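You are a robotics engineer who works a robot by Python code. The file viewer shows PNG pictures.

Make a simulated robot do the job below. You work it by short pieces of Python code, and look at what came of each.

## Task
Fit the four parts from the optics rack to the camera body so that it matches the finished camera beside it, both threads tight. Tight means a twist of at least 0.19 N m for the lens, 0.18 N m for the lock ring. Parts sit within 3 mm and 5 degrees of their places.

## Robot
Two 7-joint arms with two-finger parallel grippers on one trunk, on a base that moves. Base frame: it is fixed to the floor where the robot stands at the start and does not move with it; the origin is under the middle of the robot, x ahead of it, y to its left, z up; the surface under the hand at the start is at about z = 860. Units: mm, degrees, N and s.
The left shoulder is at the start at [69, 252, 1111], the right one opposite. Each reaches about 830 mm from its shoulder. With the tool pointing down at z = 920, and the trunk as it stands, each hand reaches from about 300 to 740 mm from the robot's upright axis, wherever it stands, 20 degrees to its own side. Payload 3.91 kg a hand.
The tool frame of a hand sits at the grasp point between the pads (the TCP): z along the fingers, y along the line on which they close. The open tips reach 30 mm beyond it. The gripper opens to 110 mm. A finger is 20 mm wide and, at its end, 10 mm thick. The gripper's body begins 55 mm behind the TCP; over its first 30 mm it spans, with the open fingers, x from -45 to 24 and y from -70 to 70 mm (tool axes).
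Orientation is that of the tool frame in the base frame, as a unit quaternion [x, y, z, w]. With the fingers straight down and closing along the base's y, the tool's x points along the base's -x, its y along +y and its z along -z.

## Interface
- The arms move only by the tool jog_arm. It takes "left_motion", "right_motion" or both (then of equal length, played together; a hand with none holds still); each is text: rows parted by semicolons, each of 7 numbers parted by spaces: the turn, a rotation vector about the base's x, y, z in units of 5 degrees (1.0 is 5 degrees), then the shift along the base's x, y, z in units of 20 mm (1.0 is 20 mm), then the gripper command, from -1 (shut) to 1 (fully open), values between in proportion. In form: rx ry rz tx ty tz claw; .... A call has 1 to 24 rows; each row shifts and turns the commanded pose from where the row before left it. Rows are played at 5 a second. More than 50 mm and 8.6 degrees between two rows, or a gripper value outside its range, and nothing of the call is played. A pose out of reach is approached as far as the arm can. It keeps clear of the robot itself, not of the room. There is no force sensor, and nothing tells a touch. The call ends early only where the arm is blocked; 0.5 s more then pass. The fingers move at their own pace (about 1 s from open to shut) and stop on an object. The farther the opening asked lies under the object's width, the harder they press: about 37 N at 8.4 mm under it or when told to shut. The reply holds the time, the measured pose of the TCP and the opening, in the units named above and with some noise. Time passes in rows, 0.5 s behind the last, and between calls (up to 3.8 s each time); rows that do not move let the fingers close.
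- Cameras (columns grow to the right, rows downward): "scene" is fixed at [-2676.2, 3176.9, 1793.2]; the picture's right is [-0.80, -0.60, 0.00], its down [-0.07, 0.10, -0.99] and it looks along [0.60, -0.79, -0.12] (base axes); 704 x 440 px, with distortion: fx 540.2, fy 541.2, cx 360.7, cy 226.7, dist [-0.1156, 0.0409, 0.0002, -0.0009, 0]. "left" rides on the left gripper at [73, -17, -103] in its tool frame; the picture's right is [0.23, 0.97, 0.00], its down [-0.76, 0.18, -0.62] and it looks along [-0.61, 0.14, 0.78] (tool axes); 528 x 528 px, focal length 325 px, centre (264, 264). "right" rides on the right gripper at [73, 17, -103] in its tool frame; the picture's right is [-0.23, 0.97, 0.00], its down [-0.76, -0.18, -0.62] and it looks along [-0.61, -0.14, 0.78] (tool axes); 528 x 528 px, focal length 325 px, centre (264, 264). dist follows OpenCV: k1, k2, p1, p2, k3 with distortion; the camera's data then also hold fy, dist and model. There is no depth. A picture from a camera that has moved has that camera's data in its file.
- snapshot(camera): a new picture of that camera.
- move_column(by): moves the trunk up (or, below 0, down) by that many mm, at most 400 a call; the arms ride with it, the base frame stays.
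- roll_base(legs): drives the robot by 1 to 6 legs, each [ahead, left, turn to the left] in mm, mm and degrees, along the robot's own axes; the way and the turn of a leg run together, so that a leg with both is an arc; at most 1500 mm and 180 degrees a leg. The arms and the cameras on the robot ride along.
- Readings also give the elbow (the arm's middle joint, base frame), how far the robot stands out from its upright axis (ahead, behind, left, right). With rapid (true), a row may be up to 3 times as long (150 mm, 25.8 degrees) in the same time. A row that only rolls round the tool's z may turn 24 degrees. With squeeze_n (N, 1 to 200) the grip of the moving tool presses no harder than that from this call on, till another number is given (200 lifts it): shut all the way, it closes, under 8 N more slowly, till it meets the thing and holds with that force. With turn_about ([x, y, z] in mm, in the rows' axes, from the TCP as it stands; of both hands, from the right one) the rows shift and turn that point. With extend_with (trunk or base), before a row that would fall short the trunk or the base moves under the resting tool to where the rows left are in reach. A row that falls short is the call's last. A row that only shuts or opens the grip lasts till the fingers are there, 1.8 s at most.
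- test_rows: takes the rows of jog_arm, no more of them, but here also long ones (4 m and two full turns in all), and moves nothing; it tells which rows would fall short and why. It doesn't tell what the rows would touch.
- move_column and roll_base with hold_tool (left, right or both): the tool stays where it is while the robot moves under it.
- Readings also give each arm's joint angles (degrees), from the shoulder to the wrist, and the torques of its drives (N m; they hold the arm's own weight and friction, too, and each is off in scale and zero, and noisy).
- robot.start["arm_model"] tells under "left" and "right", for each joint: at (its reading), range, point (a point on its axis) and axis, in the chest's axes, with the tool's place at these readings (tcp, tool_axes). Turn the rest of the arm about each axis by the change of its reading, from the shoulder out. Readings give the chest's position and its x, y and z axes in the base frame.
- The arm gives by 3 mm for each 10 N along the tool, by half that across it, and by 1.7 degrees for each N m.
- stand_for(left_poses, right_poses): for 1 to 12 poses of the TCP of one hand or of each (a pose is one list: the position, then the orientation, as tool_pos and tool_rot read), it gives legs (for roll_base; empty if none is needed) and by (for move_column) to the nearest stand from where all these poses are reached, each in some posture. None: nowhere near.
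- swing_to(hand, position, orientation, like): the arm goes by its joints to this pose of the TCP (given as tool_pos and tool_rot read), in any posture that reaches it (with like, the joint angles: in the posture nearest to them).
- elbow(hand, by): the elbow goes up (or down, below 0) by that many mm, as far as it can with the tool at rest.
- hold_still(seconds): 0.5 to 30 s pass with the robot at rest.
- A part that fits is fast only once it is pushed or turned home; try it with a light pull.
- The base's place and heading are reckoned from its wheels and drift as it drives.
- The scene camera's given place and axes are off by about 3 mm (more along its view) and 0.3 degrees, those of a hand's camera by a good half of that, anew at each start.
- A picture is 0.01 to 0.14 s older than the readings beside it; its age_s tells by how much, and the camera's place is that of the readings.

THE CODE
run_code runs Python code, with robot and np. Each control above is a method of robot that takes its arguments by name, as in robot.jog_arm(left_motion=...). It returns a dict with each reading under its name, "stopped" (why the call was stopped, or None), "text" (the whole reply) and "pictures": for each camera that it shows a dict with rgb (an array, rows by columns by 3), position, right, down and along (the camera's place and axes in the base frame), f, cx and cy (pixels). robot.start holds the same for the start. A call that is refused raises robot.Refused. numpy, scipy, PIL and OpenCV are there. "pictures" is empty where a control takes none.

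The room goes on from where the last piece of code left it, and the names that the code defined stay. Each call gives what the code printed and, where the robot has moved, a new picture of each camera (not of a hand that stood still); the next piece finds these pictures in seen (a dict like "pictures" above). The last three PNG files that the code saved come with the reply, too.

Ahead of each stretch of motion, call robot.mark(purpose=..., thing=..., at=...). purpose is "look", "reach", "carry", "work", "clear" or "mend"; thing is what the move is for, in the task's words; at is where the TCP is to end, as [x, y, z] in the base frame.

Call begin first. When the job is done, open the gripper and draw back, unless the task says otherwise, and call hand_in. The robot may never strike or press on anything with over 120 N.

Request:
begin()

```text
The code runs in /workdir/runs/start0.
t: 0.0
left_tool_pos: [493.3, 88.6, 1233.6]
left_tool_rot: [0.0, 1.0, 0.0, 0.0]
left_gripper_width: 109.9
left_joint angles: [149.7, 16.8, -80.3, 72.3, -65.4, 115.2, -116.3]
left_joint torques: [16.33, 1.03, 6.96, -2.47, 0.02, -0.05, 0.0]
left_elbow: [347.8, 319.6, 1284.4]
right_tool_pos: [386.6, -193.9, 1233.8]
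right_tool_rot: [0.0, 1.0, 0.0, 0.0]
right_gripper_width: 110.1
right_joint angles: [155.2, 40.5, -78.9, 102.2, -52.5, 115.2, -106.8]
right_joint torques: [16.87, -3.7, 9.05, -4.04, 0.06, 0.02, -0.05]
right_elbow: [283.5, -443.9, 1275.9]
trunk travel left (down, up): [-375.0, 139.0]
robot x, y, heading: [-3.3, 0.0, -0.1]
stands out: [543.0, 300.0, 393.0, 517.0]
chest position: [52.1, -0.4, 1121.5]
chest axes: [[0.8749, 0.0, -0.4843], [0.0, 1.0, 0.0], [0.4843, 0.0, 0.8749]]
at 0 s; pictures: scene, right, left
```

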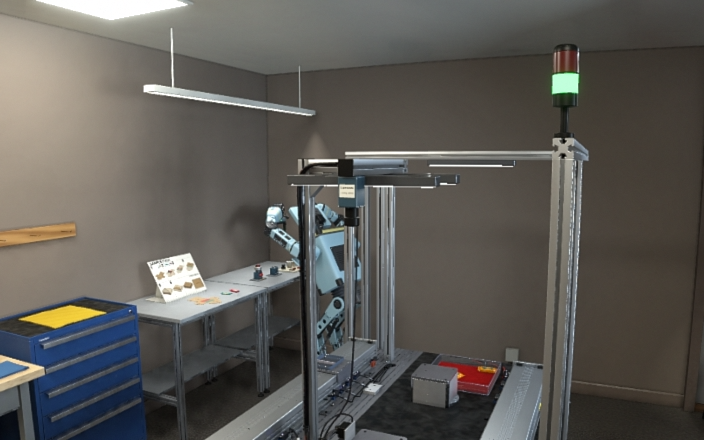

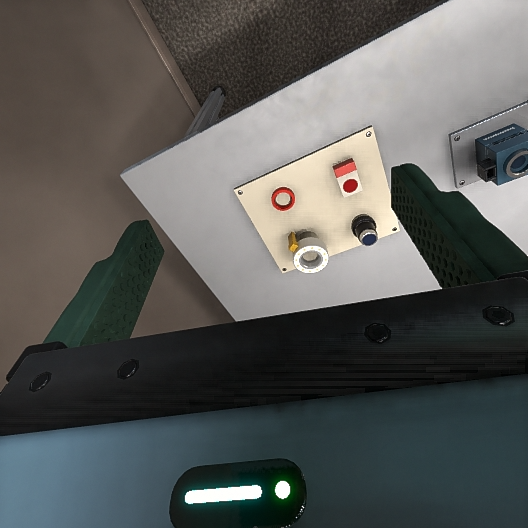

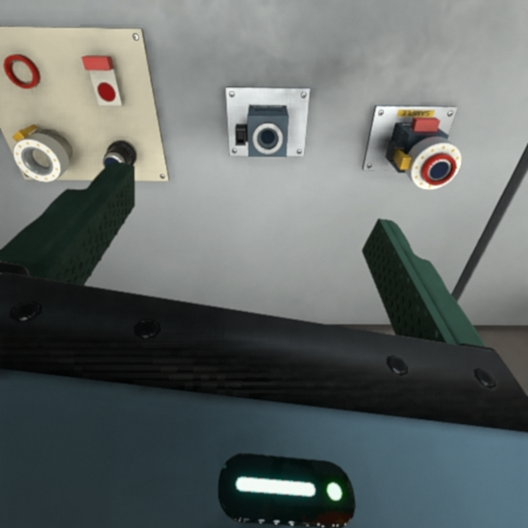

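```python
import numpy as np, cv2, json
from PIL import Image
S=robot.start
print(S.keys())
print(S['text'])
for k,p in S['pictures'].items():
    print(k,{a:(b if a!='rgb' else b.shape) for a,b in p.items()})
print(S['arm_model'])
def crop(p,box,scale,name):
    im=Image.fromarray(p['rgb']).crop(box)
    im=im.resize((int(im.width*scale),int(im.height*scale)),Image.LANCZOS)
    im.save(name)
crop(S['pictures']['left'],(200,70,480,210),5,'a.png')
crop(S['pictures']['left'],(0,20,180,200),6,'b.png')
crop(S['pictures']['right'],(220,110,420,290),6,'c.png')
```

```text
dict_keys(['stopped', 'text', 't', 'left_tool_pos', 'left_tool_rot', 'left_gripper_width', 'left_joint angles', 'left_joint torques', 'left_elbow', 'right_tool_pos', 'right_tool_rot', 'right_gripper_width', 'right_joint angles', 'right_joint torques', 'right_elbow', 'trunk travel left (down, up)', 'robot x, y, heading', 'stands out', 'chest position', 'chest axes', 'pictures', 'arm_model'])
t: 0.0
left_tool_pos: [493.3, 88.6, 1233.6]
left_tool_rot: [0.0, 1.0, 0.0, 0.0]
left_gripper_width: 109.9
left_joint angles: [149.7, 16.8, -80.3, 72.3, -65.4, 115.2, -116.3]
left_joint torques: [16.33, 1.03, 6.96, -2.47, 0.02, -0.05, 0.0]
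left_elbow: [347.8, 319.6, 1284.4]
right_tool_pos: [386.6, -193.9, 1233.8]
right_tool_rot: [0.0, 1.0, 0.0, 0.0]
right_gripper_width: 110.1
right_joint angles: [155.2, 40.5, -78.9, 102.2, -52.5, 115.2, -106.8]
right_joint torques: [16.87, -3.7, 9.05, -4.04, 0.06, 0.02, -0.05]
right_elbow: [283.5, -443.9, 1275.9]
trunk travel left (down, up): [-375.0, 139.0]
robot x, y, heading: [-3.3, 0.0, -0.1]
stands out: [543.0, 300.0, 393.0, 517.0]
chest position: [52.1, -0.4, 1121.5]
chest axes: [[0.8749, 0.0, -0.4843], [0.0, 1.0, 0.0], [0.4843, 0.0, 0.8749]]
scene {'position': array([-2676.2,  3176.9,  1793.2]), 'right': array([-0.797, -0.604,  0.   ]), 'down': array([-0.0721,  0.0952, -0.9928]), 'along': array([ 0.5997, -0.7913, -0.1195]), 'f': 540.2, 'cx': 360.7, 'cy': 226.7, 'fy': 541.2, 'dist': array([-0.1156,  0.0409,  0.0002, -0.0009,  0.    ]), 'model': 'radial', 'age_s': 0.039, 'rgb': (440, 704, 3)}
right {'position': array([ 315. , -176.3, 1336.6]), 'right': array([ 2.274e-01,  9.738e-01, -9.000e-04]), 'down': array([ 0.7612, -0.1772,  0.6239]), 'along': array([ 0.6074, -0.1426, -0.7815]), 'f': 325.1, 'cx': 264.0, 'cy': 264.0, 'age_s': 0.032, 'rgb': (528, 528, 3)}
left {'position': array([ 420.5,   71.2, 1337.6]), 'right': array([-0.2292,  0.9734, -0.0019]), 'down': array([0.7604, 0.1803, 0.624 ]), 'along': array([ 0.6078,  0.1416, -0.7814]), 'f': 325.1, 'cx': 264.0, 'cy': 264.0, 'age_s': 0.039, 'rgb': (528, 528, 3)}
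{'left': {'at': [149.65, 16.85, -80.29, 72.25, -65.39, 115.16, -116.35], 'range': [[-66.0, 170.0], [-23.0, 147.0], [-147.0, 147.0], [2.0, 144.0], [-164.0, 164.0], [-115.0, 115.0], [-172.0, 172.0]], 'point': [[20.0, 182.0, 0.0], [20.0, 252.0, 0.0], [68.3, 280.9, 82.5], [180.9, 320.2, 284.8], [209.1, 257.4, 361.2], [239.7, 88.2, 479.8], [266.3, 88.2, 431.7]], 'axis': [[0.0, -1.0, 0.0], [-0.863, 0.0, 0.5052], [-0.4835, -0.2899, -0.8259], [0.8753, -0.1614, -0.4558], [-0.1463, 0.8101, -0.5677], [0.7835, 0.4452, 0.4334], [-0.4844, 0.0008, 0.8748]], 'slides': [False, False, False, False, False, False, False], 'tcp': [331.7, 88.1, 313.6], 'tool_axes': [[-0.8748, -0.0016, -0.4844], [-0.001, 1.0, -0.0015], [0.4844, -0.0008, -0.8748]]}, 'right': {'at': [155.21, 40.48, -78.92, 102.15, -52.46, 115.16, -106.84], 'range': [[-66.0, 170.0], [-23.0, 147.0], [-147.0, 147.0], [2.0, 144.0], [-164.0, 164.0], [-115.0, 115.0], [-172.0, 172.0]], 'point': [[20.0, -182.0, 0.0], [20.0, -252.0, 0.0], [51.8, -316.8, 68.9], [128.9, -445.7, 249.6], [141.1, -374.8, 323.0], [146.0, -193.8, 427.2], [172.7, -193.8, 379.1]], 'axis': [[0.0, -1.0, 0.0], [0.9079, 0.0, -0.4193], [0.3189, -0.6492, 0.6905], [-0.9433, -0.1462, 0.2981], [0.0234, 0.8664, 0.4988], [-0.8374, 0.2895, -0.4637], [0.4844, -0.0001, -0.8749]], 'slides': [False, False, False, False, False, False, False], 'tcp': [238.1, -193.8, 261.0], 'tool_axes': [[-0.8749, -0.0001, -0.4844], [0.0, 1.0, -0.0001], [0.4844, -0.0001, -0.8749]]}}
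at 0 s; pictures: a.png, b.png, c.png
```

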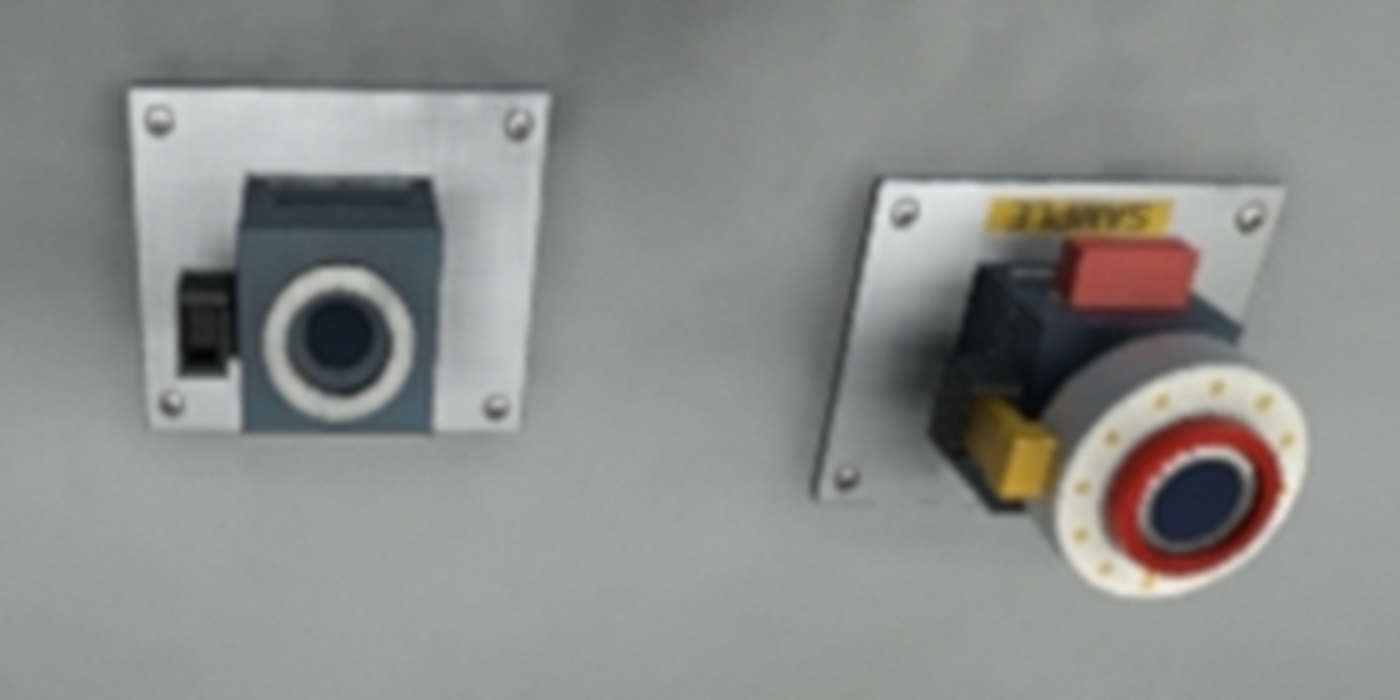

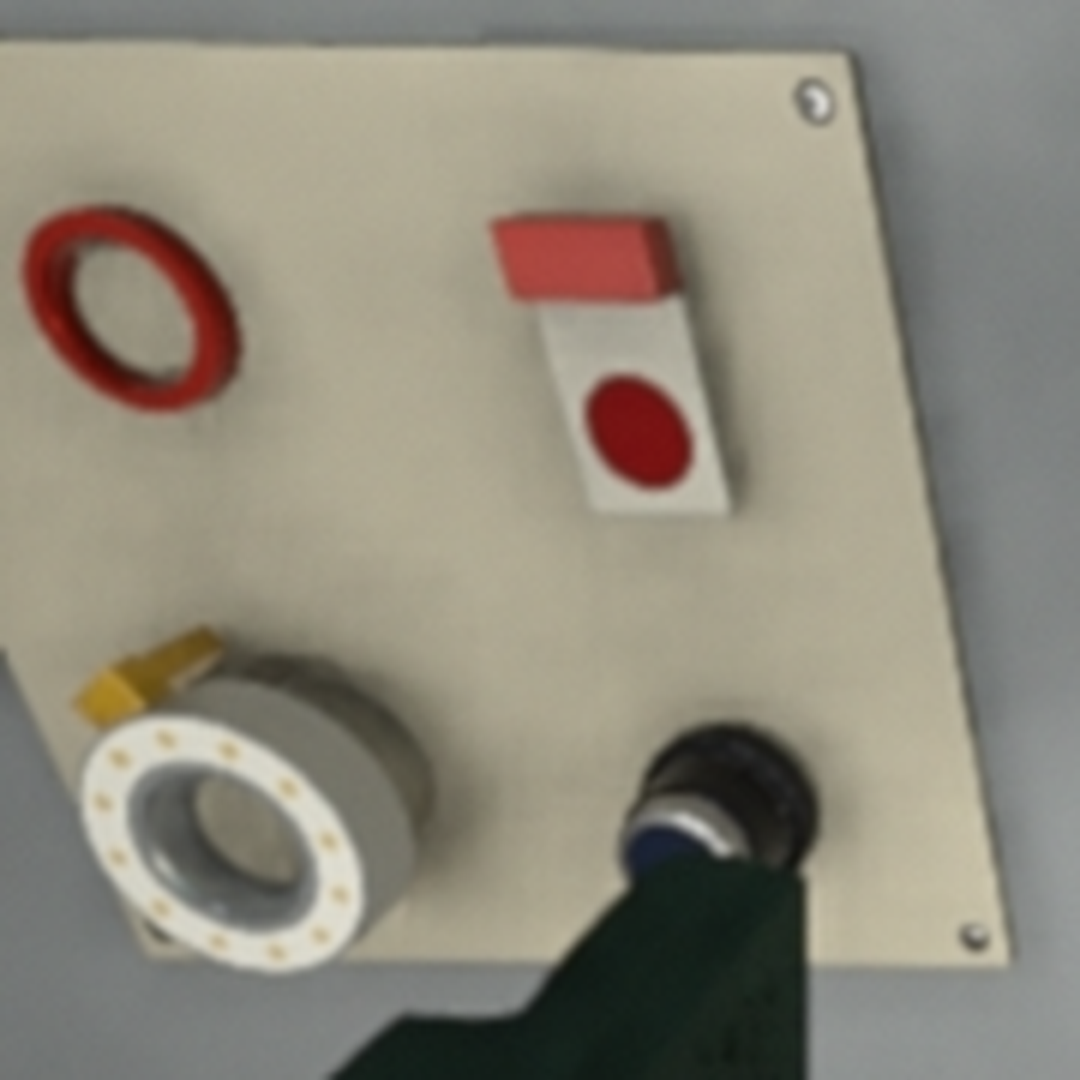

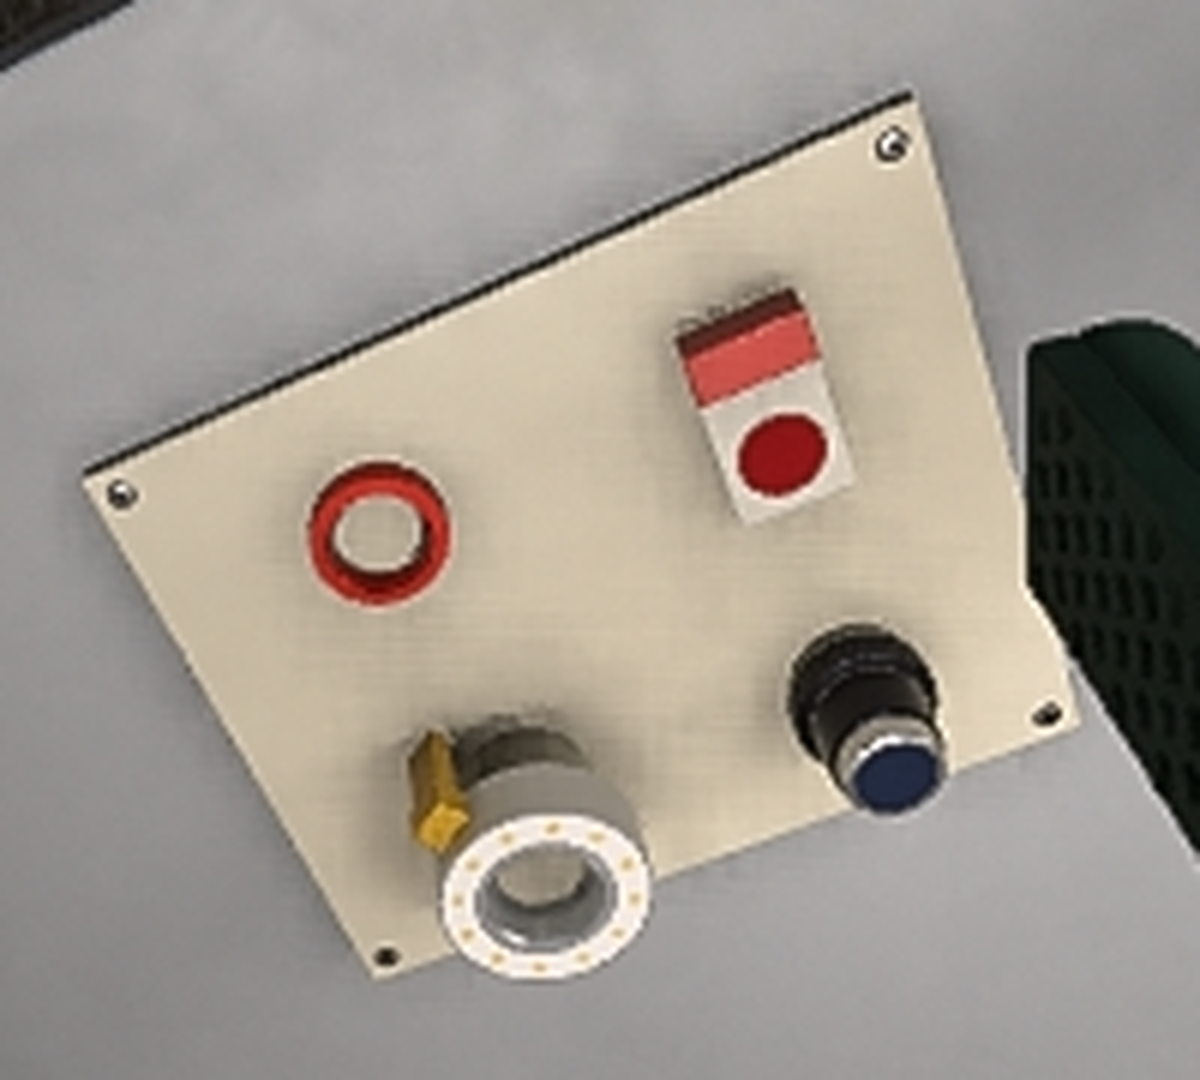

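```python
from scipy.spatial.transform import Rotation as Rot
from scipy.optimize import least_squares
np.set_printoptions(precision=2,suppress=True,linewidth=150)
def ray(p,u,v):
    d=p['along']+p['right']*(u-p['cx'])/p['f']+p['down']*(v-p['cy'])/p['f']
    return np.array(p['position']),d/np.linalg.norm(d)
def proj(p,X):
    X=np.asarray(X,float)-p['position']
    z=X@p['along']
    return np.stack([p['cx']+p['f']*(X@p['right'])/z,p['cy']+p['f']*(X@p['down'])/z],-1)
def tri(*obs):
    A=np.zeros((3,3));b=np.zeros(3)
    for p,u,v in obs:
        o,d=ray(p,u,v);M=np.eye(3)-np.outer(d,d);A+=M;b+=M@o
    X=np.linalg.solve(A,b)
    return X,[float(np.round(np.linalg.norm(proj(p,X)-[u,v]),2)) for p,u,v in obs]
def onz(p,u,v,z):
    o,d=ray(p,u,v);return o+d*(z-o[2])/d[2]
L0=S['pictures']['left'];R0=S['pictures']['right']
def lb(x,y):return (L0,x/6,20+y/6)
def rc(x,y):return (R0,220+x/6,110+y/6)
def la(x,y):return (L0,200+x/5,70+y/5)
for n,a,b in [('screw1',(815,101),(892,145)),('screw2',(975,936),(1047,714)),('plate c1',(853,54),(914,97)),('plate c2',(1012,966),(1080,720)),('ring top',(127,310),(379,541)),('filter dot',(639,432),(783,454)),
  ('tab tl',(491,223),(685,358)),('tab tr',(645,221),(804,310)),('tab br',(663,299),(820,359)),('tab bl',(513,300),(702,407)),('slide end l',(592,513),(748,526)),('slide end r',(729,514),(855,481)),
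  ('light top',(223,843),(545,897)),('plug top',(108,697),(441,826)),('lens top',(680,865),(897,777))]:
    print(n,*tri(lb(*a),rc(*b)))
crop(R0,(430,90,528,210),9,'a.png')
crop(S['pictures']['scene'],(230,240,330,300),12,'b.png')
```

```text
screw1 [483.56 -68.38 875.89] [0.23, 0.21]
screw2 [650.3  -31.26 875.75] [0.29, 0.29]
plate c1 [474.89 -62.29 872.48] [0.01, 0.01]
plate c2 [656.29 -21.88 874.27] [0.73, 0.7]
ring top [ 550.23 -201.41  885.14] [0.13, 0.08]
filter dot [ 547.72 -100.11  889.76] [0.34, 0.31]
tab tl [ 514.25 -122.25  897.65] [0.55, 0.48]
tab tr [508.11 -94.11 897.3 ] [0.32, 0.26]
tab br [520.64 -91.28 897.83] [0.27, 0.21]
tab bl [ 526.88 -119.44  898.03] [0.31, 0.28]
slide end l [ 565.4  -110.23  890.62] [0.67, 0.59]
slide end r [559.9  -82.95 888.46] [0.44, 0.4]
light top [ 639.05 -176.3   930.21] [0.16, 0.16]
plug top [ 616.55 -199.46  920.87] [0.06, 0.02]
lens top [624.4  -83.6  925.35] [0.12, 0.07]
at 0 s; pictures: a.png, b.png
```

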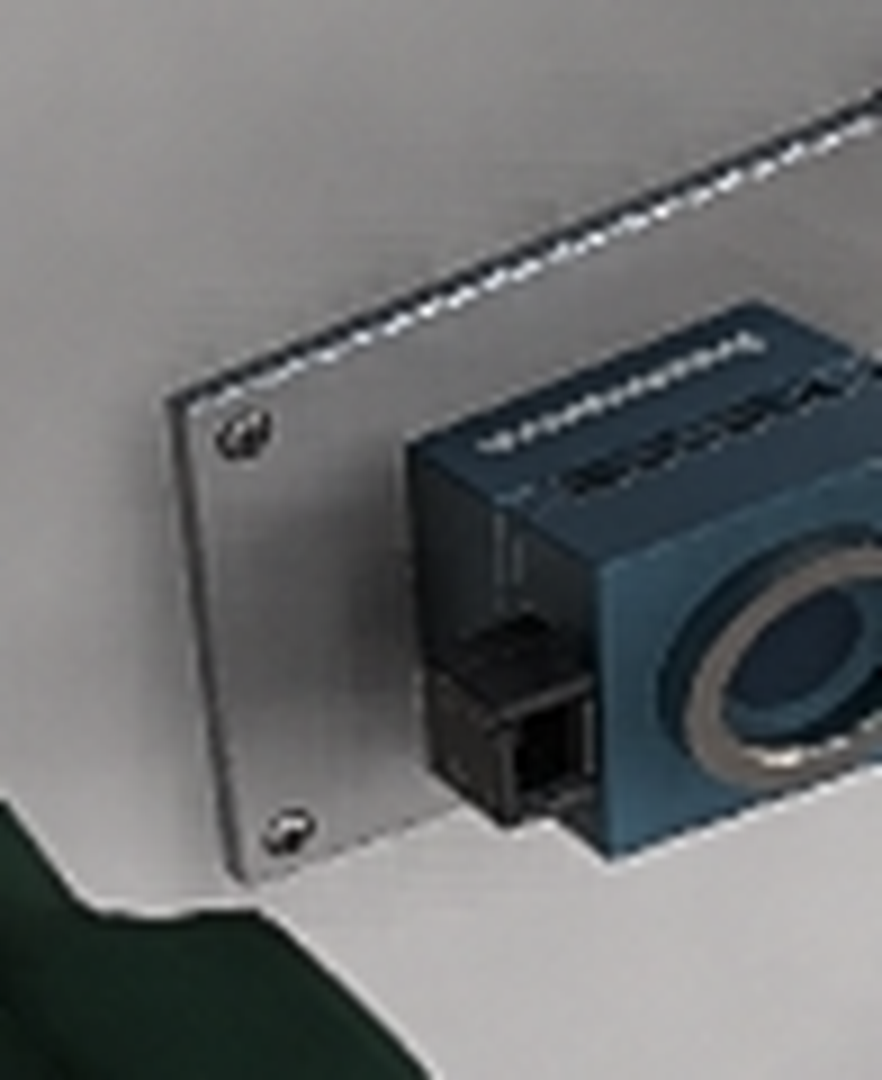

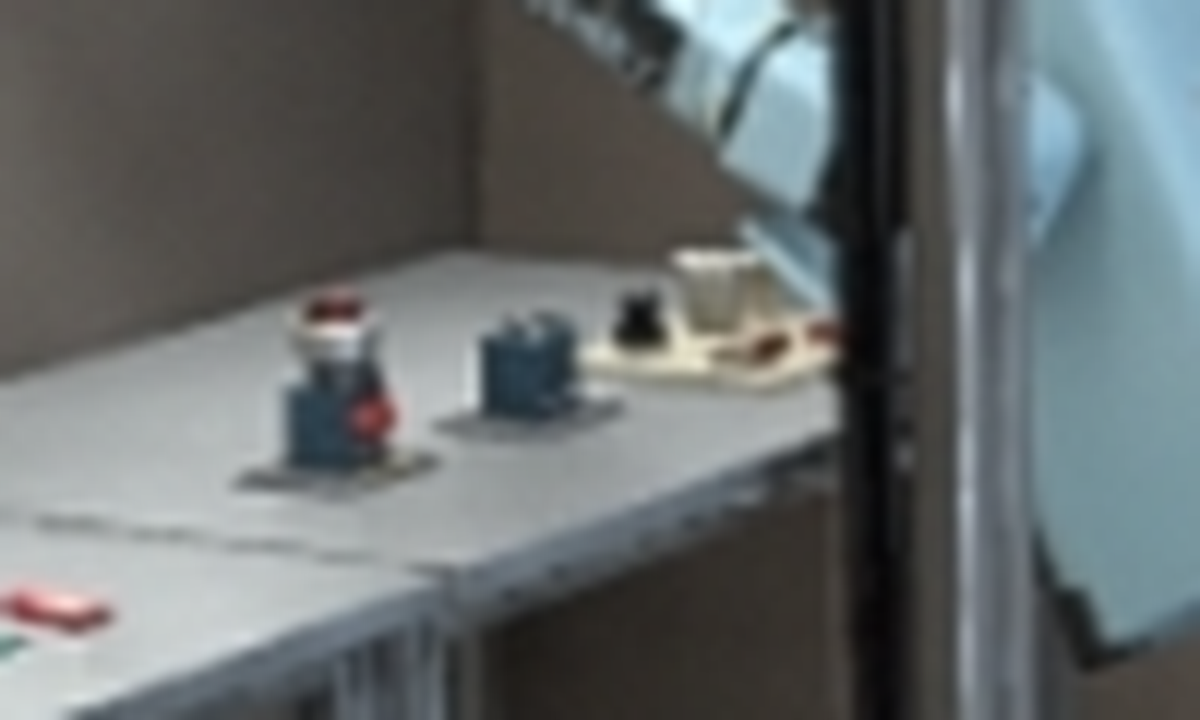

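```python
def ra(x,y):return (R0,430+x/9,90+y/9)
for n,a,b in [('body top --',(238,228),(600,565)),('body top +-',(243,432),(612,860)),('body bot --',(248,176),(407,445)),('screw --',(159,121),(243,434)),('screw +-',(171,404),(288,830)),('sock --',(180,288),(500,722)),('sock +-',(181,377),(508,828)),('plate--',(129,90),(180,408))]:
    print(n,*tri(la(*a),ra(*b)))
for n,a,z in [('top -+',(441,230),920),('top ++',(434,433),920),('mount',(340,343),926),('s-+',(518,124),866),('s++',(496,406),866),('s--',(159,121),866),('s+-',(171,404),866),
   ('S s--',(905,212),866),('S s-+',(1251,215),866),('S s+-',(846,476),866)]:
    print(n,onz(*la(*a),z))
# averaged snapshots for less noise
def avg(cam,n=6):
    ps=[robot.snapshot(camera=cam)['pictures'][cam] for i in range(n)]
    p=dict(ps[0]);p['rgb']=np.mean([q['rgb'].astype(float) for q in ps],0).round().astype(np.uint8)
    for k in ['position','right','down','along']:p[k]=np.mean([q[k] for q in ps],0)
    print([q['position'] for q in ps])
    return p
L1=avg('left');R1=avg('right');SC=avg('scene',10)
crop(L1,(355,95,475,200),9,'a.png')
crop(SC,(245,255,305,285),20,'b.png')
crop(R1,(270,215,340,285),14,'c.png')
```

```text
body top -- [524.28  75.33 928.99] [0.51, 0.53]
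body top +- [571.85  86.12 929.32] [0.24, 0.27]
body bot -- [525.04  75.82 874.96] [0.39, 0.41]
screw -- [517.53  50.93 874.97] [0.4, 0.41]
screw +- [588.19  66.69 875.41] [0.58, 0.59]
sock -- [541.24  63.79 933.36] [1.09, 1.05]
sock +- [560.94  68.29 932.27] [0.13, 0.15]
plate-- [512.58  42.21 872.27] [0.59, 0.59]
top -+ [516.34 122.92 920.  ]
top ++ [564.48 134.75 920.  ]
mount [546.01 105.04 926.  ]
s-+ [498.98 142.1  866.  ]
s++ [571.29 158.34 866.  ]
s-- [519.9   50.33 866.  ]
s+- [592.44  66.28 866.  ]
S s-- [495.53 250.44 866.  ]
S s-+ [474.74 341.84 866.  ]
S s+- [567.34 266.21 866.  ]
[array([ 420.5,   71.2, 1337.6]), array([ 420.5,   71.2, 1337.6]), array([ 420.5,   71.2, 1337.6]), array([ 420.5,   71.2, 1337.6]), array([ 420.5,   71.2, 1337.6]), array([ 420.5,   71.2, 1337.6])]
[array([ 315. , -176.3, 1336.6]), array([ 315. , -176.3, 1336.6]), array([ 315. , -176.3, 1336.6]), array([ 315. , -176.3, 1336.6]), array([ 315. , -176.3, 1336.6]), array([ 315. , -176.3, 1336.6])]
[array([-2676.2,  3176.9,  1793.2]), array([-2676.2,  3176.9,  1793.2]), array([-2676.2,  3176.9,  1793.2]), array([-2676.2,  3176.9,  1793.2]), array([-2676.2,  3176.9,  1793.2]), array([-2676.2,  3176.9,  1793.2]), array([-2676.2,  3176.9,  1793.2]), array([-2676.2,  3176.9,  1793.2]), array([-2676.2,  3176.9,  1793.2]), array([-2676.2,  3176.9,  1793.2])]
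at 0 s; pictures: a.png, b.png, c.png
```

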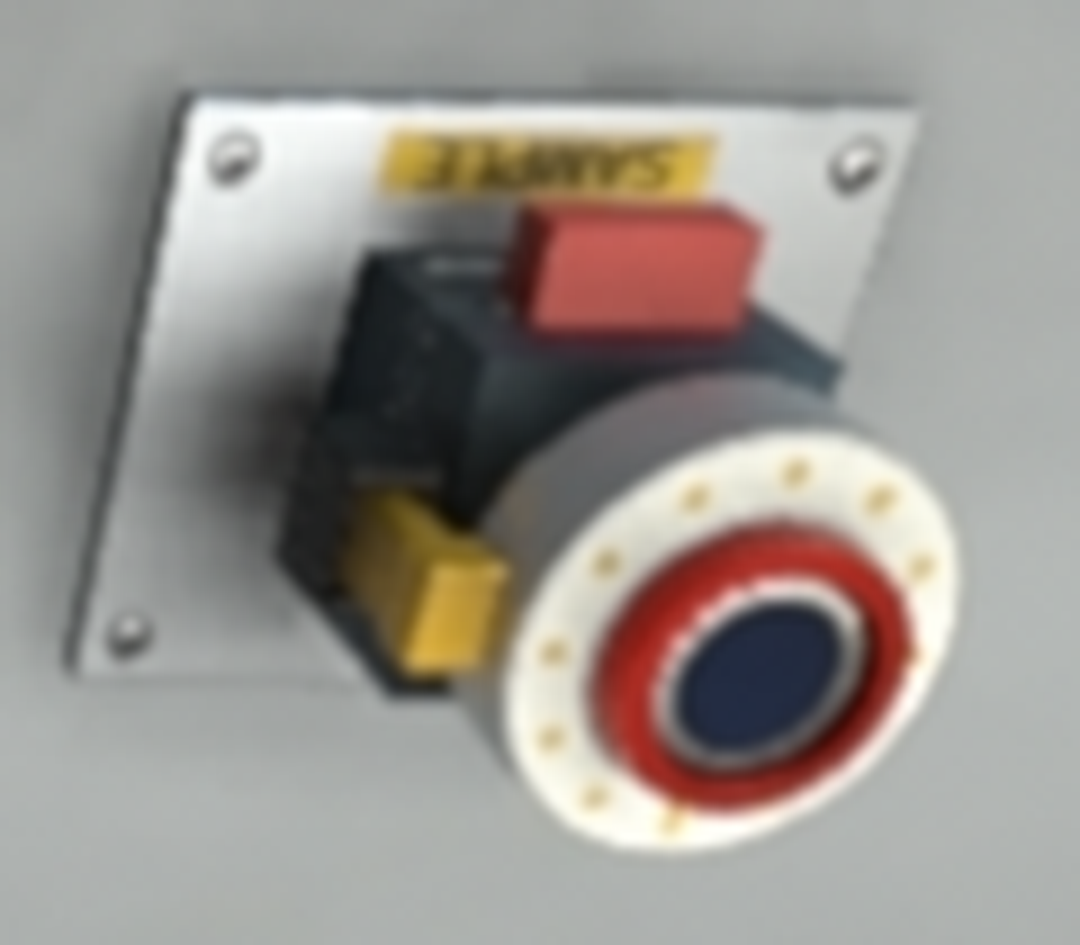

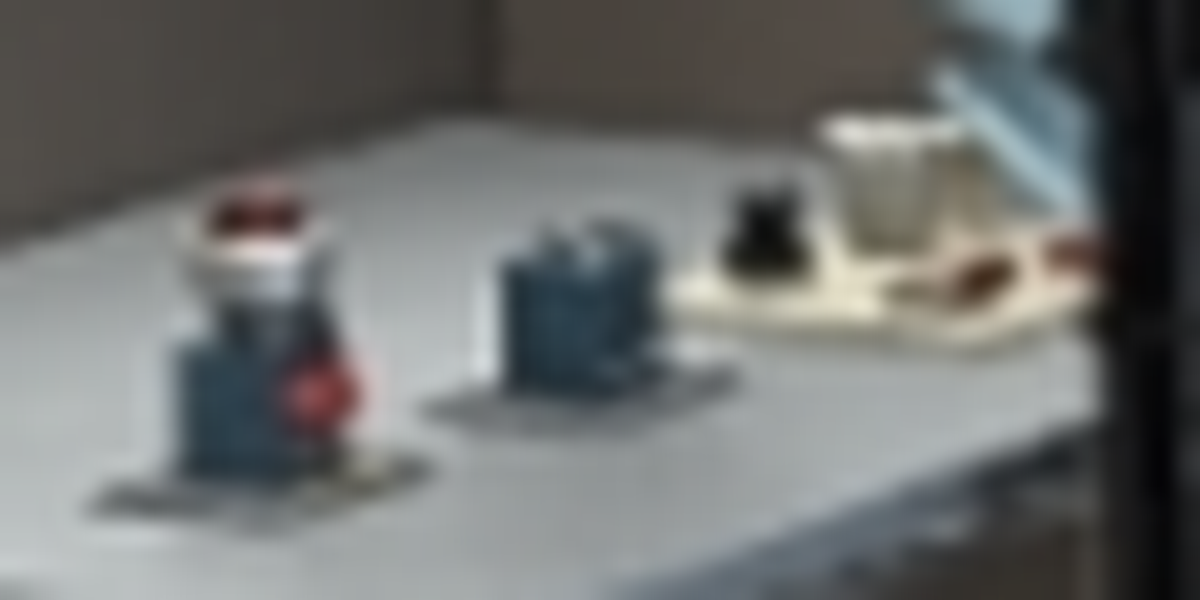

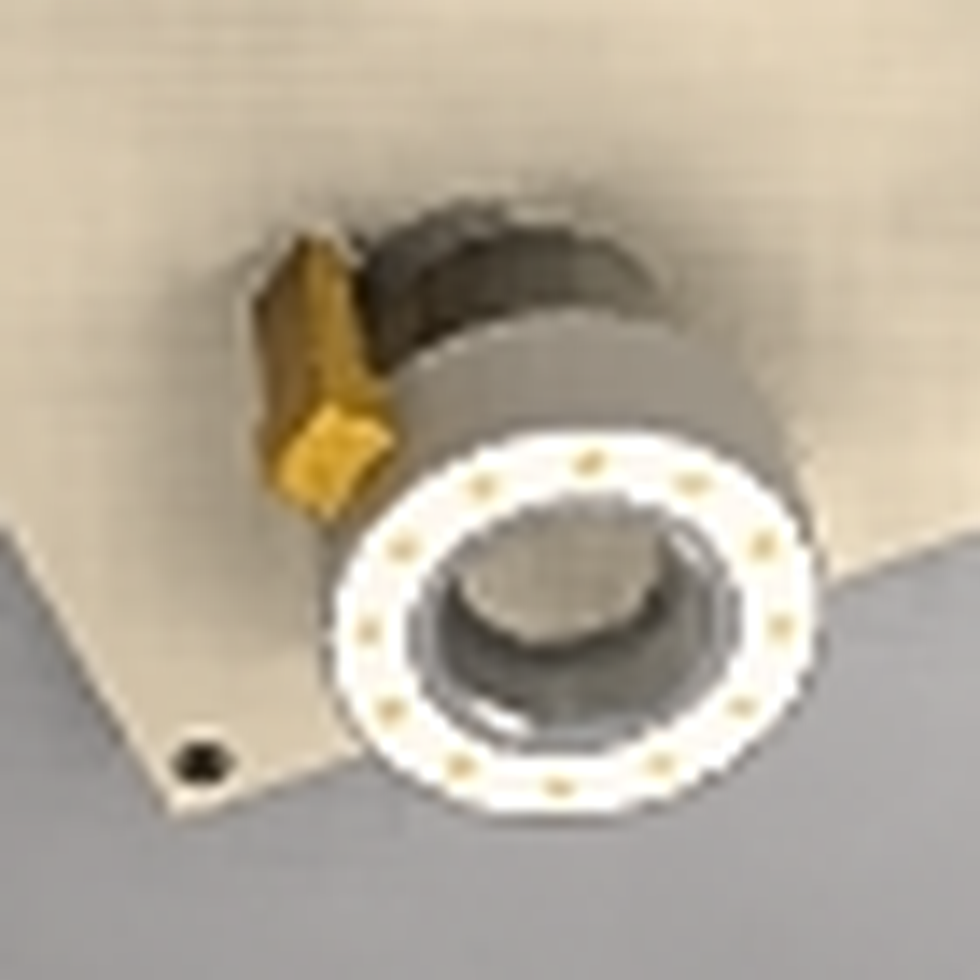

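```python
from PIL import ImageDraw
def pose(r,h):return np.array(r[h+'_tool_pos'],float),Rot.from_quat(r[h+'_tool_rot'])
def overlay(p,box,scale,name,pts=(),lines=(),gain=1.0,gamma=1.0,grid=0):
    a=p['rgb'].astype(float)/255
    a=(np.clip(a*gain,0,1)**gamma*255).astype(np.uint8)
    im=Image.fromarray(a).crop(box)
    im=im.resize((int(im.width*scale),int(im.height*scale)),Image.BICUBIC)
    d=ImageDraw.Draw(im)
    for X in pts:
        u,v=(proj(p,X)-box[:2])*scale
        d.ellipse([u-2,v-2,u+2,v+2],fill=(255,0,255))
    for l in lines:
        q=(proj(p,np.array(l))-box[:2])*scale
        d.line([tuple(x) for x in q],fill=(0,255,255),width=1)
    im.save(name)
P,Q=pose(S,'right')
ls=[[P+Q.apply([x,s*55,z]) for x,z in [(10,-55),(10,30),(-10,30),(-10,-55)]] for s in (1,-1)]
overlay(R1,(0,190,200,390),5,'a.png',lines=ls,gamma=0.5)
overlay(R1,(360,130,528,300),6,'b.png',lines=ls,gamma=0.5)
print(robot.test_rows(right_motion="0 0 2.54 6.5 4.35 -16 1")['text'])
print(robot.test_rows(right_motion="0 0 2.54 8 15 -13 1")['text'])
print(robot.stand_for(right_poses=[[546,105,960,0,1,0,0],[639,-176,930,0,1,0,0],[518,-107,910,0,1,0,0]]))
```

```text
every row is in reach
right hand would fall short: row 1 (row 1: the arm would meet the other arm; short by 186.0 mm and 5.0 degrees; another posture of the arm reaches the last pose; with extend_with the robot looks for a place from which the rows are in reach)
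{'stopped': None, 'text': 'legs: [[75.0, 75.0, 0.0]]\nby: 0.0', 'legs': [[75.0, 75.0, 0.0]], 'by': 0.0, 'pictures': {}}
at 0 s; pictures: scene, a.png, b.png
```

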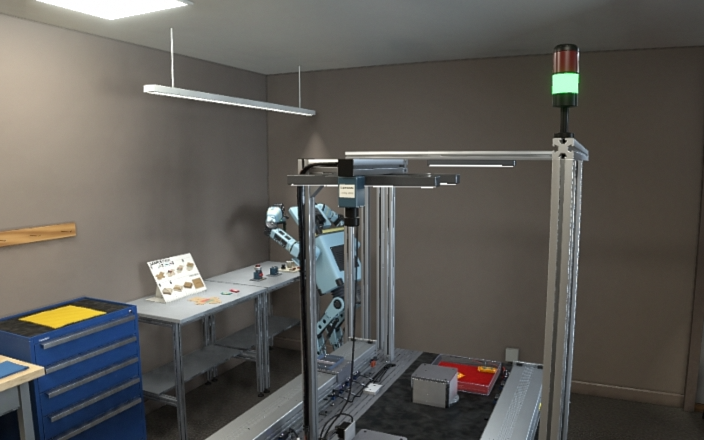

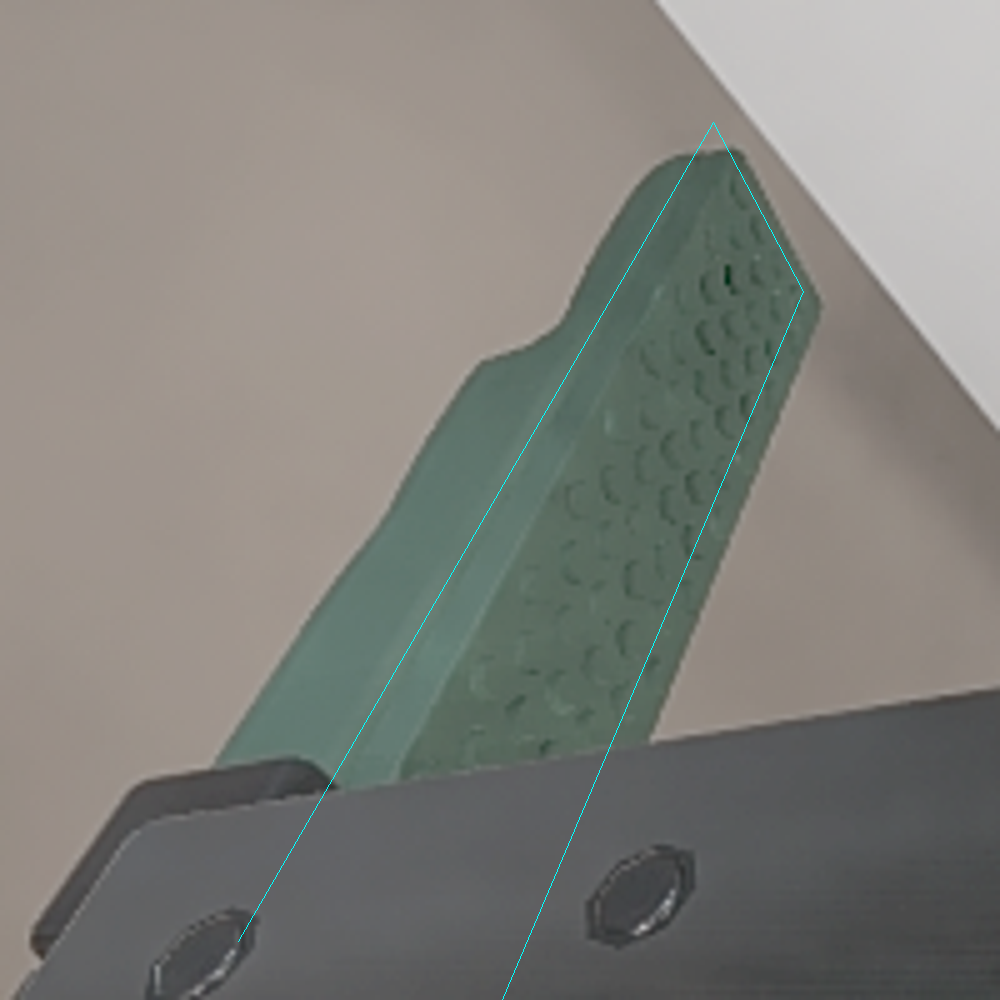

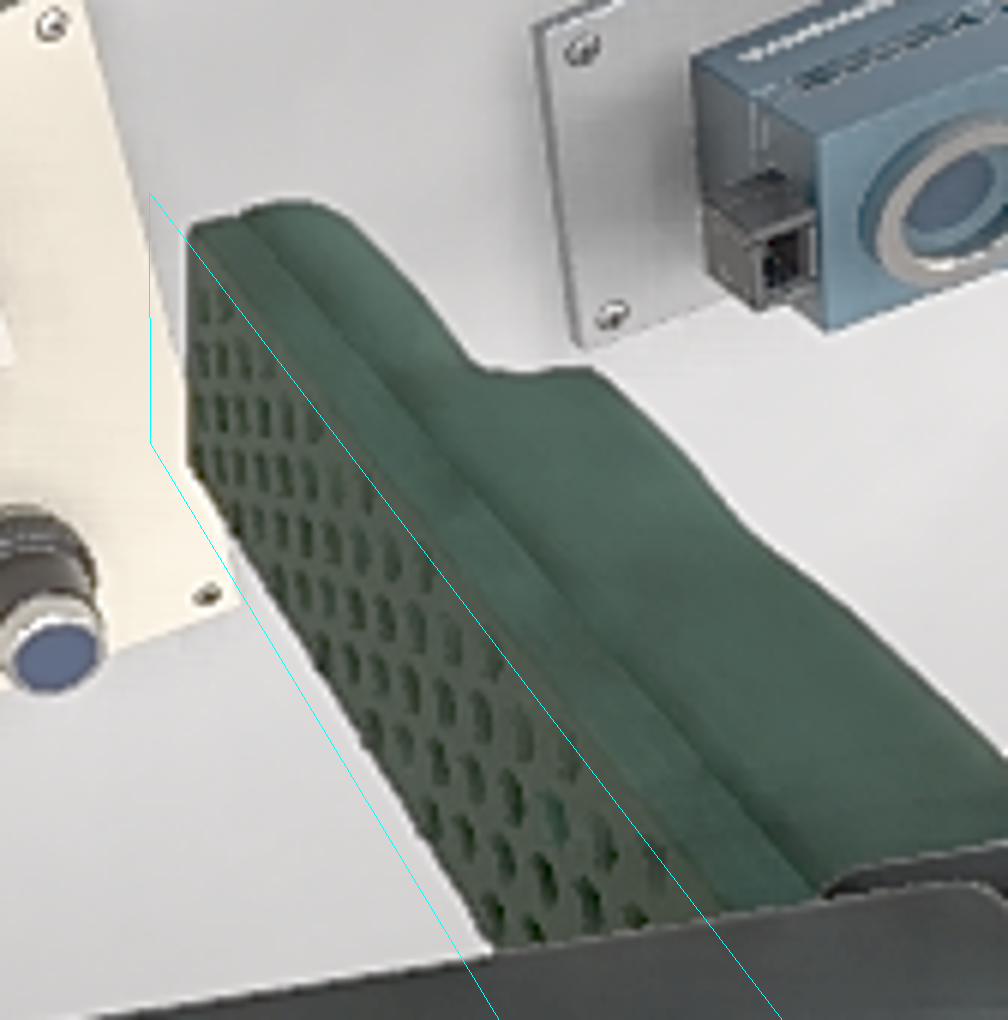

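```python
RD=Rot.from_quat([0,1,0,0])
def yawR(a):return Rot.from_euler('z',a,degrees=True)*RD
def rows_between(p0,R0_,p1,R1_,g,n=None,vmax=45,wmax=8,g1=None):
    dp=np.array(p1,float)-p0;dr=(R1_*R0_.inv()).as_rotvec(degrees=True)
    if n is None:n=max(1,int(np.ceil(max(np.linalg.norm(dp)/vmax,np.linalg.norm(dr)/wmax))))
    gs=[g]*n if g1 is None else np.linspace(g,g1,n+1)[1:]
    return [list(dr/n/5)+list(dp/n/20)+[float(gg)] for gg in gs]
def txt(rows):return '; '.join(' '.join('%.5f'%x for x in r) for r in rows)
def gw(w):return w/55-1
AM=S['arm_model']
def fk(h,q,r=S):
    m=AM[h];p=np.array(m['tcp'],float);Rm=np.array(m['tool_axes']).T;pts=[np.array(x,float) for x in m['point']]
    for i in range(6,-1,-1):
        ax=np.array(m['axis'][i]);ax/=np.linalg.norm(ax);Ri=Rot.from_rotvec(ax*np.radians(q[i]-m['at'][i])).as_matrix();o=np.array(m['point'][i])
        p=o+Ri@(p-o);Rm=Ri@Rm
        for j in range(i+1,7):pts[j]=o+Ri@(pts[j]-o)
    C=np.array(r['chest axes']).T;c=np.array(r['chest position'])
    return c+C@p,C@Rm,[c+C@x for x in pts]
print(fk('right',S['right_joint angles']))
print('table edge',onz(R0,122,175,865),onz(R0,448,0,865))
PL,QL=pose(S,'left');PR,QR=pose(S,'right')
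def Lobs(az,tilt):return Rot.from_euler('z',az,degrees=True)*Rot.from_euler('y',-tilt,degrees=True)*RD
for az,tilt,cam in [(-50,40,[340,370,1080]),(-60,35,[380,390,1090]),(-45,35,[320,340,1100])]:
    Qo=Lobs(az,tilt);Po=np.array(cam)-Qo.apply([73,-17,-103])
    Rc=Qo*QL.inv()
    pp=dict(L0);pp['position']=np.array(cam,float)
    for k in ['right','down','along']:pp[k]=Rc.apply(L0[k])
    print(Po,proj(pp,[[546,105,920],[546,105,990],[480,90,905],[520,298,920],[520,298,985]]).round())
    for tgt in ([546,105,960],[470,90,925]):
        l=rows_between(PL,QL,Po,Qo,1,n=1)+[[0]*6+[1]]
        r=[[0]*6+[1]]+rows_between(PR,QR,tgt,yawR(12.7),1,n=1)
        print(robot.test_rows(left_motion=txt(l),right_motion=txt(r))['text'])
```

```text
(array([ 386.74, -194.42, 1234.44]), array([[-1.,  0.,  0.],
       [ 0.,  1., -0.],
       [-0., -0., -1.]]), [array([  69.6 , -182.4 , 1111.81]), array([  69.6 , -252.4 , 1111.81]), array([ 130.78, -317.23, 1156.67]), array([ 285.72, -446.2 , 1277.38]), array([ 331.9 , -375.26, 1335.68]), array([ 386.54, -194.22, 1424.45]), array([ 386.64, -194.28, 1369.44])])
table edge [ 463.47 -433.64  865.  ] [358.17  25.88 865.  ]
[ 431.53  287.37 1048.02] [[221. 176.]
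 [209. 237.]
 [165. 135.]
 [392.  99.]
 [385. 191.]]
left hand would fall short: row 1, 2 (row 1: joint 7 at its end (1 is at the shoulder); short by 22.0 mm and 5.0 degrees; another posture of the arm reaches the last pose; with extend_with the robot looks for a place from which the rows are in reach)
left hand would fall short: row 1, 2 (row 1: joint 7 at its end (1 is at the shoulder); short by 22.0 mm and 5.0 degrees; another posture of the arm reaches the last pose; with extend_with the robot looks for a place from which the rows are in reach)
[ 454.16  295.55 1047.5 ] [[230. 198.]
 [219. 257.]
 [173. 163.]
 [373.  90.]
 [369. 182.]]
left hand would fall short: row 1, 2 (row 1: joint 7 at its end (1 is at the shoulder); short by 52.0 mm and 13.0 degrees; another posture of the arm reaches the last pose; with extend_with the robot looks for a place from which the rows are in reach)
left hand would fall short: row 1, 2 (row 1: joint 7 at its end (1 is at the shoulder); short by 52.0 mm and 13.0 degrees; another posture of the arm reaches the last pose; with extend_with the robot looks for a place from which the rows are in reach)
[ 416.08  267.96 1057.5 ] [[225. 187.]
 [214. 246.]
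 [173. 144.]
 [406. 116.]
 [406. 197.]]
every row is in reach
every row is in reach
at 0 s; pictures: scene
```

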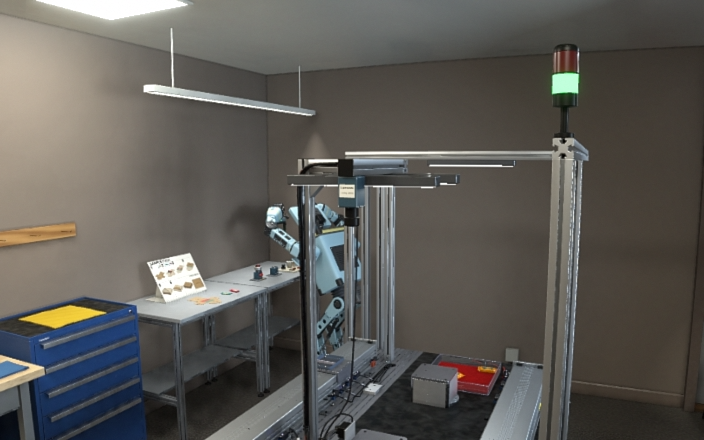

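```python
Qo=Lobs(-42,35);Po=np.array([310,335,1090])-Qo.apply([73,-17,-103]);print(Po)
def test(seq):
    l=rows_between(PL,QL,Po,Qo,1,n=1);r=[[0]*6+[1]]
    p,a=PR,0
    for t,b in seq:
        r.append([0,0,(b-a)/5]+list((np.array(t)-p)/20)+[1]);p=np.array(t,float);a=b;l.append([0]*6+[1])
    print(robot.test_rows(left_motion=txt(l),right_motion=txt(r))['text'])
B=[546,105,985]
test([(B,12.7)]+[(B,a) for a in range(30,300,30)])
test([(B,12.7)]+[(B,a) for a in range(-30,-300,-30)])
test([([639,-176,945],12.7)]+[([639,-176,945],a) for a in range(30,200,30)])
test([([624,-84,925],12.7)]+[([624,-84,925],a) for a in range(30,200,30)])
test([([550,-201,900],12.7)]+[([550,-201,900],a) for a in range(30,200,30)])
```

```text
[ 409.72  268.09 1047.5 ]
right hand would fall short: row 5, 6, 7, 8, 9, 10 (row 5: joint 7 at its end (1 is at the shoulder); short by 1.0 mm and 32.0 degrees; another posture of the arm reaches the last pose; with extend_with the robot looks for a place from which the rows are in reach)
every row is in reach
right hand would fall short: row 4, 5, 6, 7, 8 (row 4: joint 7 at its end (1 is at the shoulder); short by 2.0 mm and 26.0 degrees; another posture of the arm reaches the last pose; with extend_with the robot looks for a place from which the rows are in reach)
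right hand would fall short: row 4, 5, 6, 7, 8 (row 4: joint 7 at its end (1 is at the shoulder); short by 0.0 mm and 18.0 degrees; another posture of the arm reaches the last pose; with extend_with the robot looks for a place from which the rows are in reach)
right hand would fall short: row 4, 5, 6, 7, 8 (row 4: joint 7 at its end (1 is at the shoulder); short by 0.0 mm and 13.0 degrees; another posture of the arm reaches the last pose; with extend_with the robot looks for a place from which the rows are in reach)
at 0 s; pictures: scene
```

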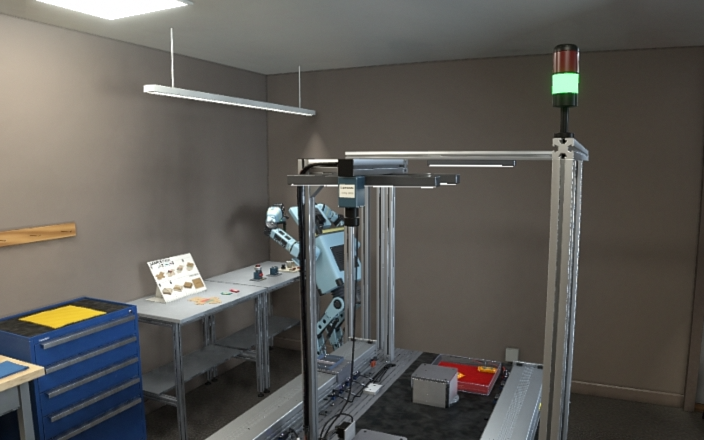

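```python
def l1(x,y):return (L1,355+x/9,95+y/9)
zs=875
a=onz(*l1(233,158),zs);b=onz(*l1(857,165),zs);c=onz(*l1(128,637),zs)
print(a,b,c,np.linalg.norm(a-b),np.linalg.norm(a-c))
A=[onz(*la(*x),zs) for x in [(159,121),(518,124),(171,404),(496,406)]];print(A,np.mean(A,0))
print('mount',onz(*la(340,343),934),onz(*la(340,343),936))
ctr=(b+c)/2;print(ctr)
for n,x in [('lens top',(762,680)),('lock top',(760,668)),('light top',(734,641))]:
    for z in (970,975,980,985,990,995):print(n,onz(*l1(*x),z))
print([onz(*l1(*x),z) for x,z in [((478,352),929),((843,372),929),((560,228),918),((763,232),918),((530,333),918),((741,333),918)]])
```

```text
[494.31 246.96 875.  ] [474.07 336.94 875.  ] [565.34 262.89 875.  ] 92.22309327545534 72.79408548928323
[array([518.  ,  50.73, 875.  ]), array([497.49, 140.75, 875.  ]), array([589.16,  66.38, 875.  ]), array([568.42, 156.68, 875.  ])] [543.26 103.63 875.  ]
mount [543.57 104.38 934.  ] [542.96 104.22 936.  ]
[519.71 299.92 875.  ]
lens top [521.93 306.54 970.  ]
lens top [520.55 303.34 975.  ]
lens top [519.17 300.14 980.  ]
lens top [517.79 296.94 985.  ]
lens top [516.41 293.74 990.  ]
lens top [515.03 290.54 995.  ]
lock top [520.53 305.38 970.  ]
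lock top [519.17 302.2  975.  ]
lock top [517.81 299.01 980.  ]
lock top [516.45 295.83 985.  ]
lock top [515.09 292.64 990.  ]
lock top [513.73 289.46 995.  ]
light top [518.06 300.09 970.  ]
light top [516.73 296.98 975.  ]
light top [515.4  293.86 980.  ]
light top [514.07 290.75 985.  ]
light top [512.75 287.64 990.  ]
light top [511.42 284.52 995.  ]
[array([500.67, 269.67, 929.  ]), array([491.68, 319.22, 929.  ]), array([485.44, 277.7 , 918.  ]), array([479.58, 304.74, 918.  ]), array([498.85, 280.74, 918.  ]), array([492.14, 309.15, 918.  ])]
at 0 s; pictures: none, as the robot has not moved
```

```python
views=[]
def keep(r,name,h='right'):
    p=dict(r['pictures'][h]) if h in r['pictures'] else None
    s=robot.snapshot(camera=h)
    p=dict(s['pictures'][h])
    ims=[p['rgb'].astype(float)]+[robot.snapshot(camera=h)['pictures'][h]['rgb'].astype(float) for i in range(3)]
    p['rgb']=np.mean(ims,0).round().astype(np.uint8)
    st=s if h+'_tool_pos' in s else r
    p['P'],p['Q']=pose(st,h);p['w']=st[h+'_gripper_width'];p['name']=name;p['h']=h
    V[name]=p;return p
V={}
R1['P'],R1['Q']=PR,QR;R1['w']=110;R1['h']='right';V['r0']=R1
L1['P'],L1['Q']=PL,QL;L1['w']=110;L1['h']='left';V['l0']=L1
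CMD={'p':PR.copy(),'R':yawR(0),'g':1.0}
def show(r):
    print('t',r['t'],'stopped',r['stopped'],'| pos',r['right_tool_pos'],'rot(err,yaw)',(Rot.from_quat(r['right_tool_rot'])*RD.inv()).as_euler('xyz',degrees=True),'w',r['right_gripper_width'])
    print('   q',r['right_joint angles'],'tau',r['right_joint torques'])
robot.mark(purpose='reach',thing='filter slide',at=[490,-110,1050])
tp=np.array([490,-110,1050.])
rr=rows_between(CMD['p'],CMD['R'],tp,yawR(12.8),1,n=8)
ll=rows_between(PL,QL,Po,Qo,1,n=8)
r=robot.jog_arm(left_motion=txt(ll),right_motion=txt(rr));CMD.update(p=tp,R=yawR(12.8))
print(r['text'])
keep(r,'r1');keep(r,'l1','left')
print(robot.snapshot(camera='right')['text'])
```

```text
t: 2.1
left_tool_pos: [409.0, 268.6, 1047.9]
left_tool_rot: [0.343, 0.89, -0.107, 0.282]
left_gripper_width: 109.9
left_joint angles: [126.3, 81.9, -77.1, 137.5, -83.7, 68.7, -163.8]
left_joint torques: [7.59, -1.93, 7.59, -2.59, -0.06, -0.48, 0.11]
left_elbow: [143.9, 576.1, 1127.1]
right_tool_pos: [488.9, -108.7, 1049.6]
right_tool_rot: [-0.111, 0.994, 0.001, -0.002]
right_gripper_width: 110.1
right_joint angles: [134.4, 28.9, -88.0, 98.6, -74.8, 97.3, -121.9]
right_joint torques: [22.49, -0.3, 11.68, -1.46, -0.01, 0.02, -0.04]
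right_elbow: [363.7, -387.5, 1194.3]
left joints allow a turn about the tool's z of: [0.0, -330.0]
right joints allow a turn about the tool's z of: [310.0, -50.0]
trunk travel left (down, up): [-375.0, 139.0]
robot x, y, heading: [-3.3, 0.0, -0.1]
stands out: [537.0, 300.0, 645.0, 450.0]
chest position: [51.8, -0.4, 1121.9]
chest axes: [[0.8752, -0.0001, -0.4837], [0.0001, 1.0, 0.0], [0.4837, 0.0, 0.8752]]
taken
at 2 s; pictures: scene, right, left
```

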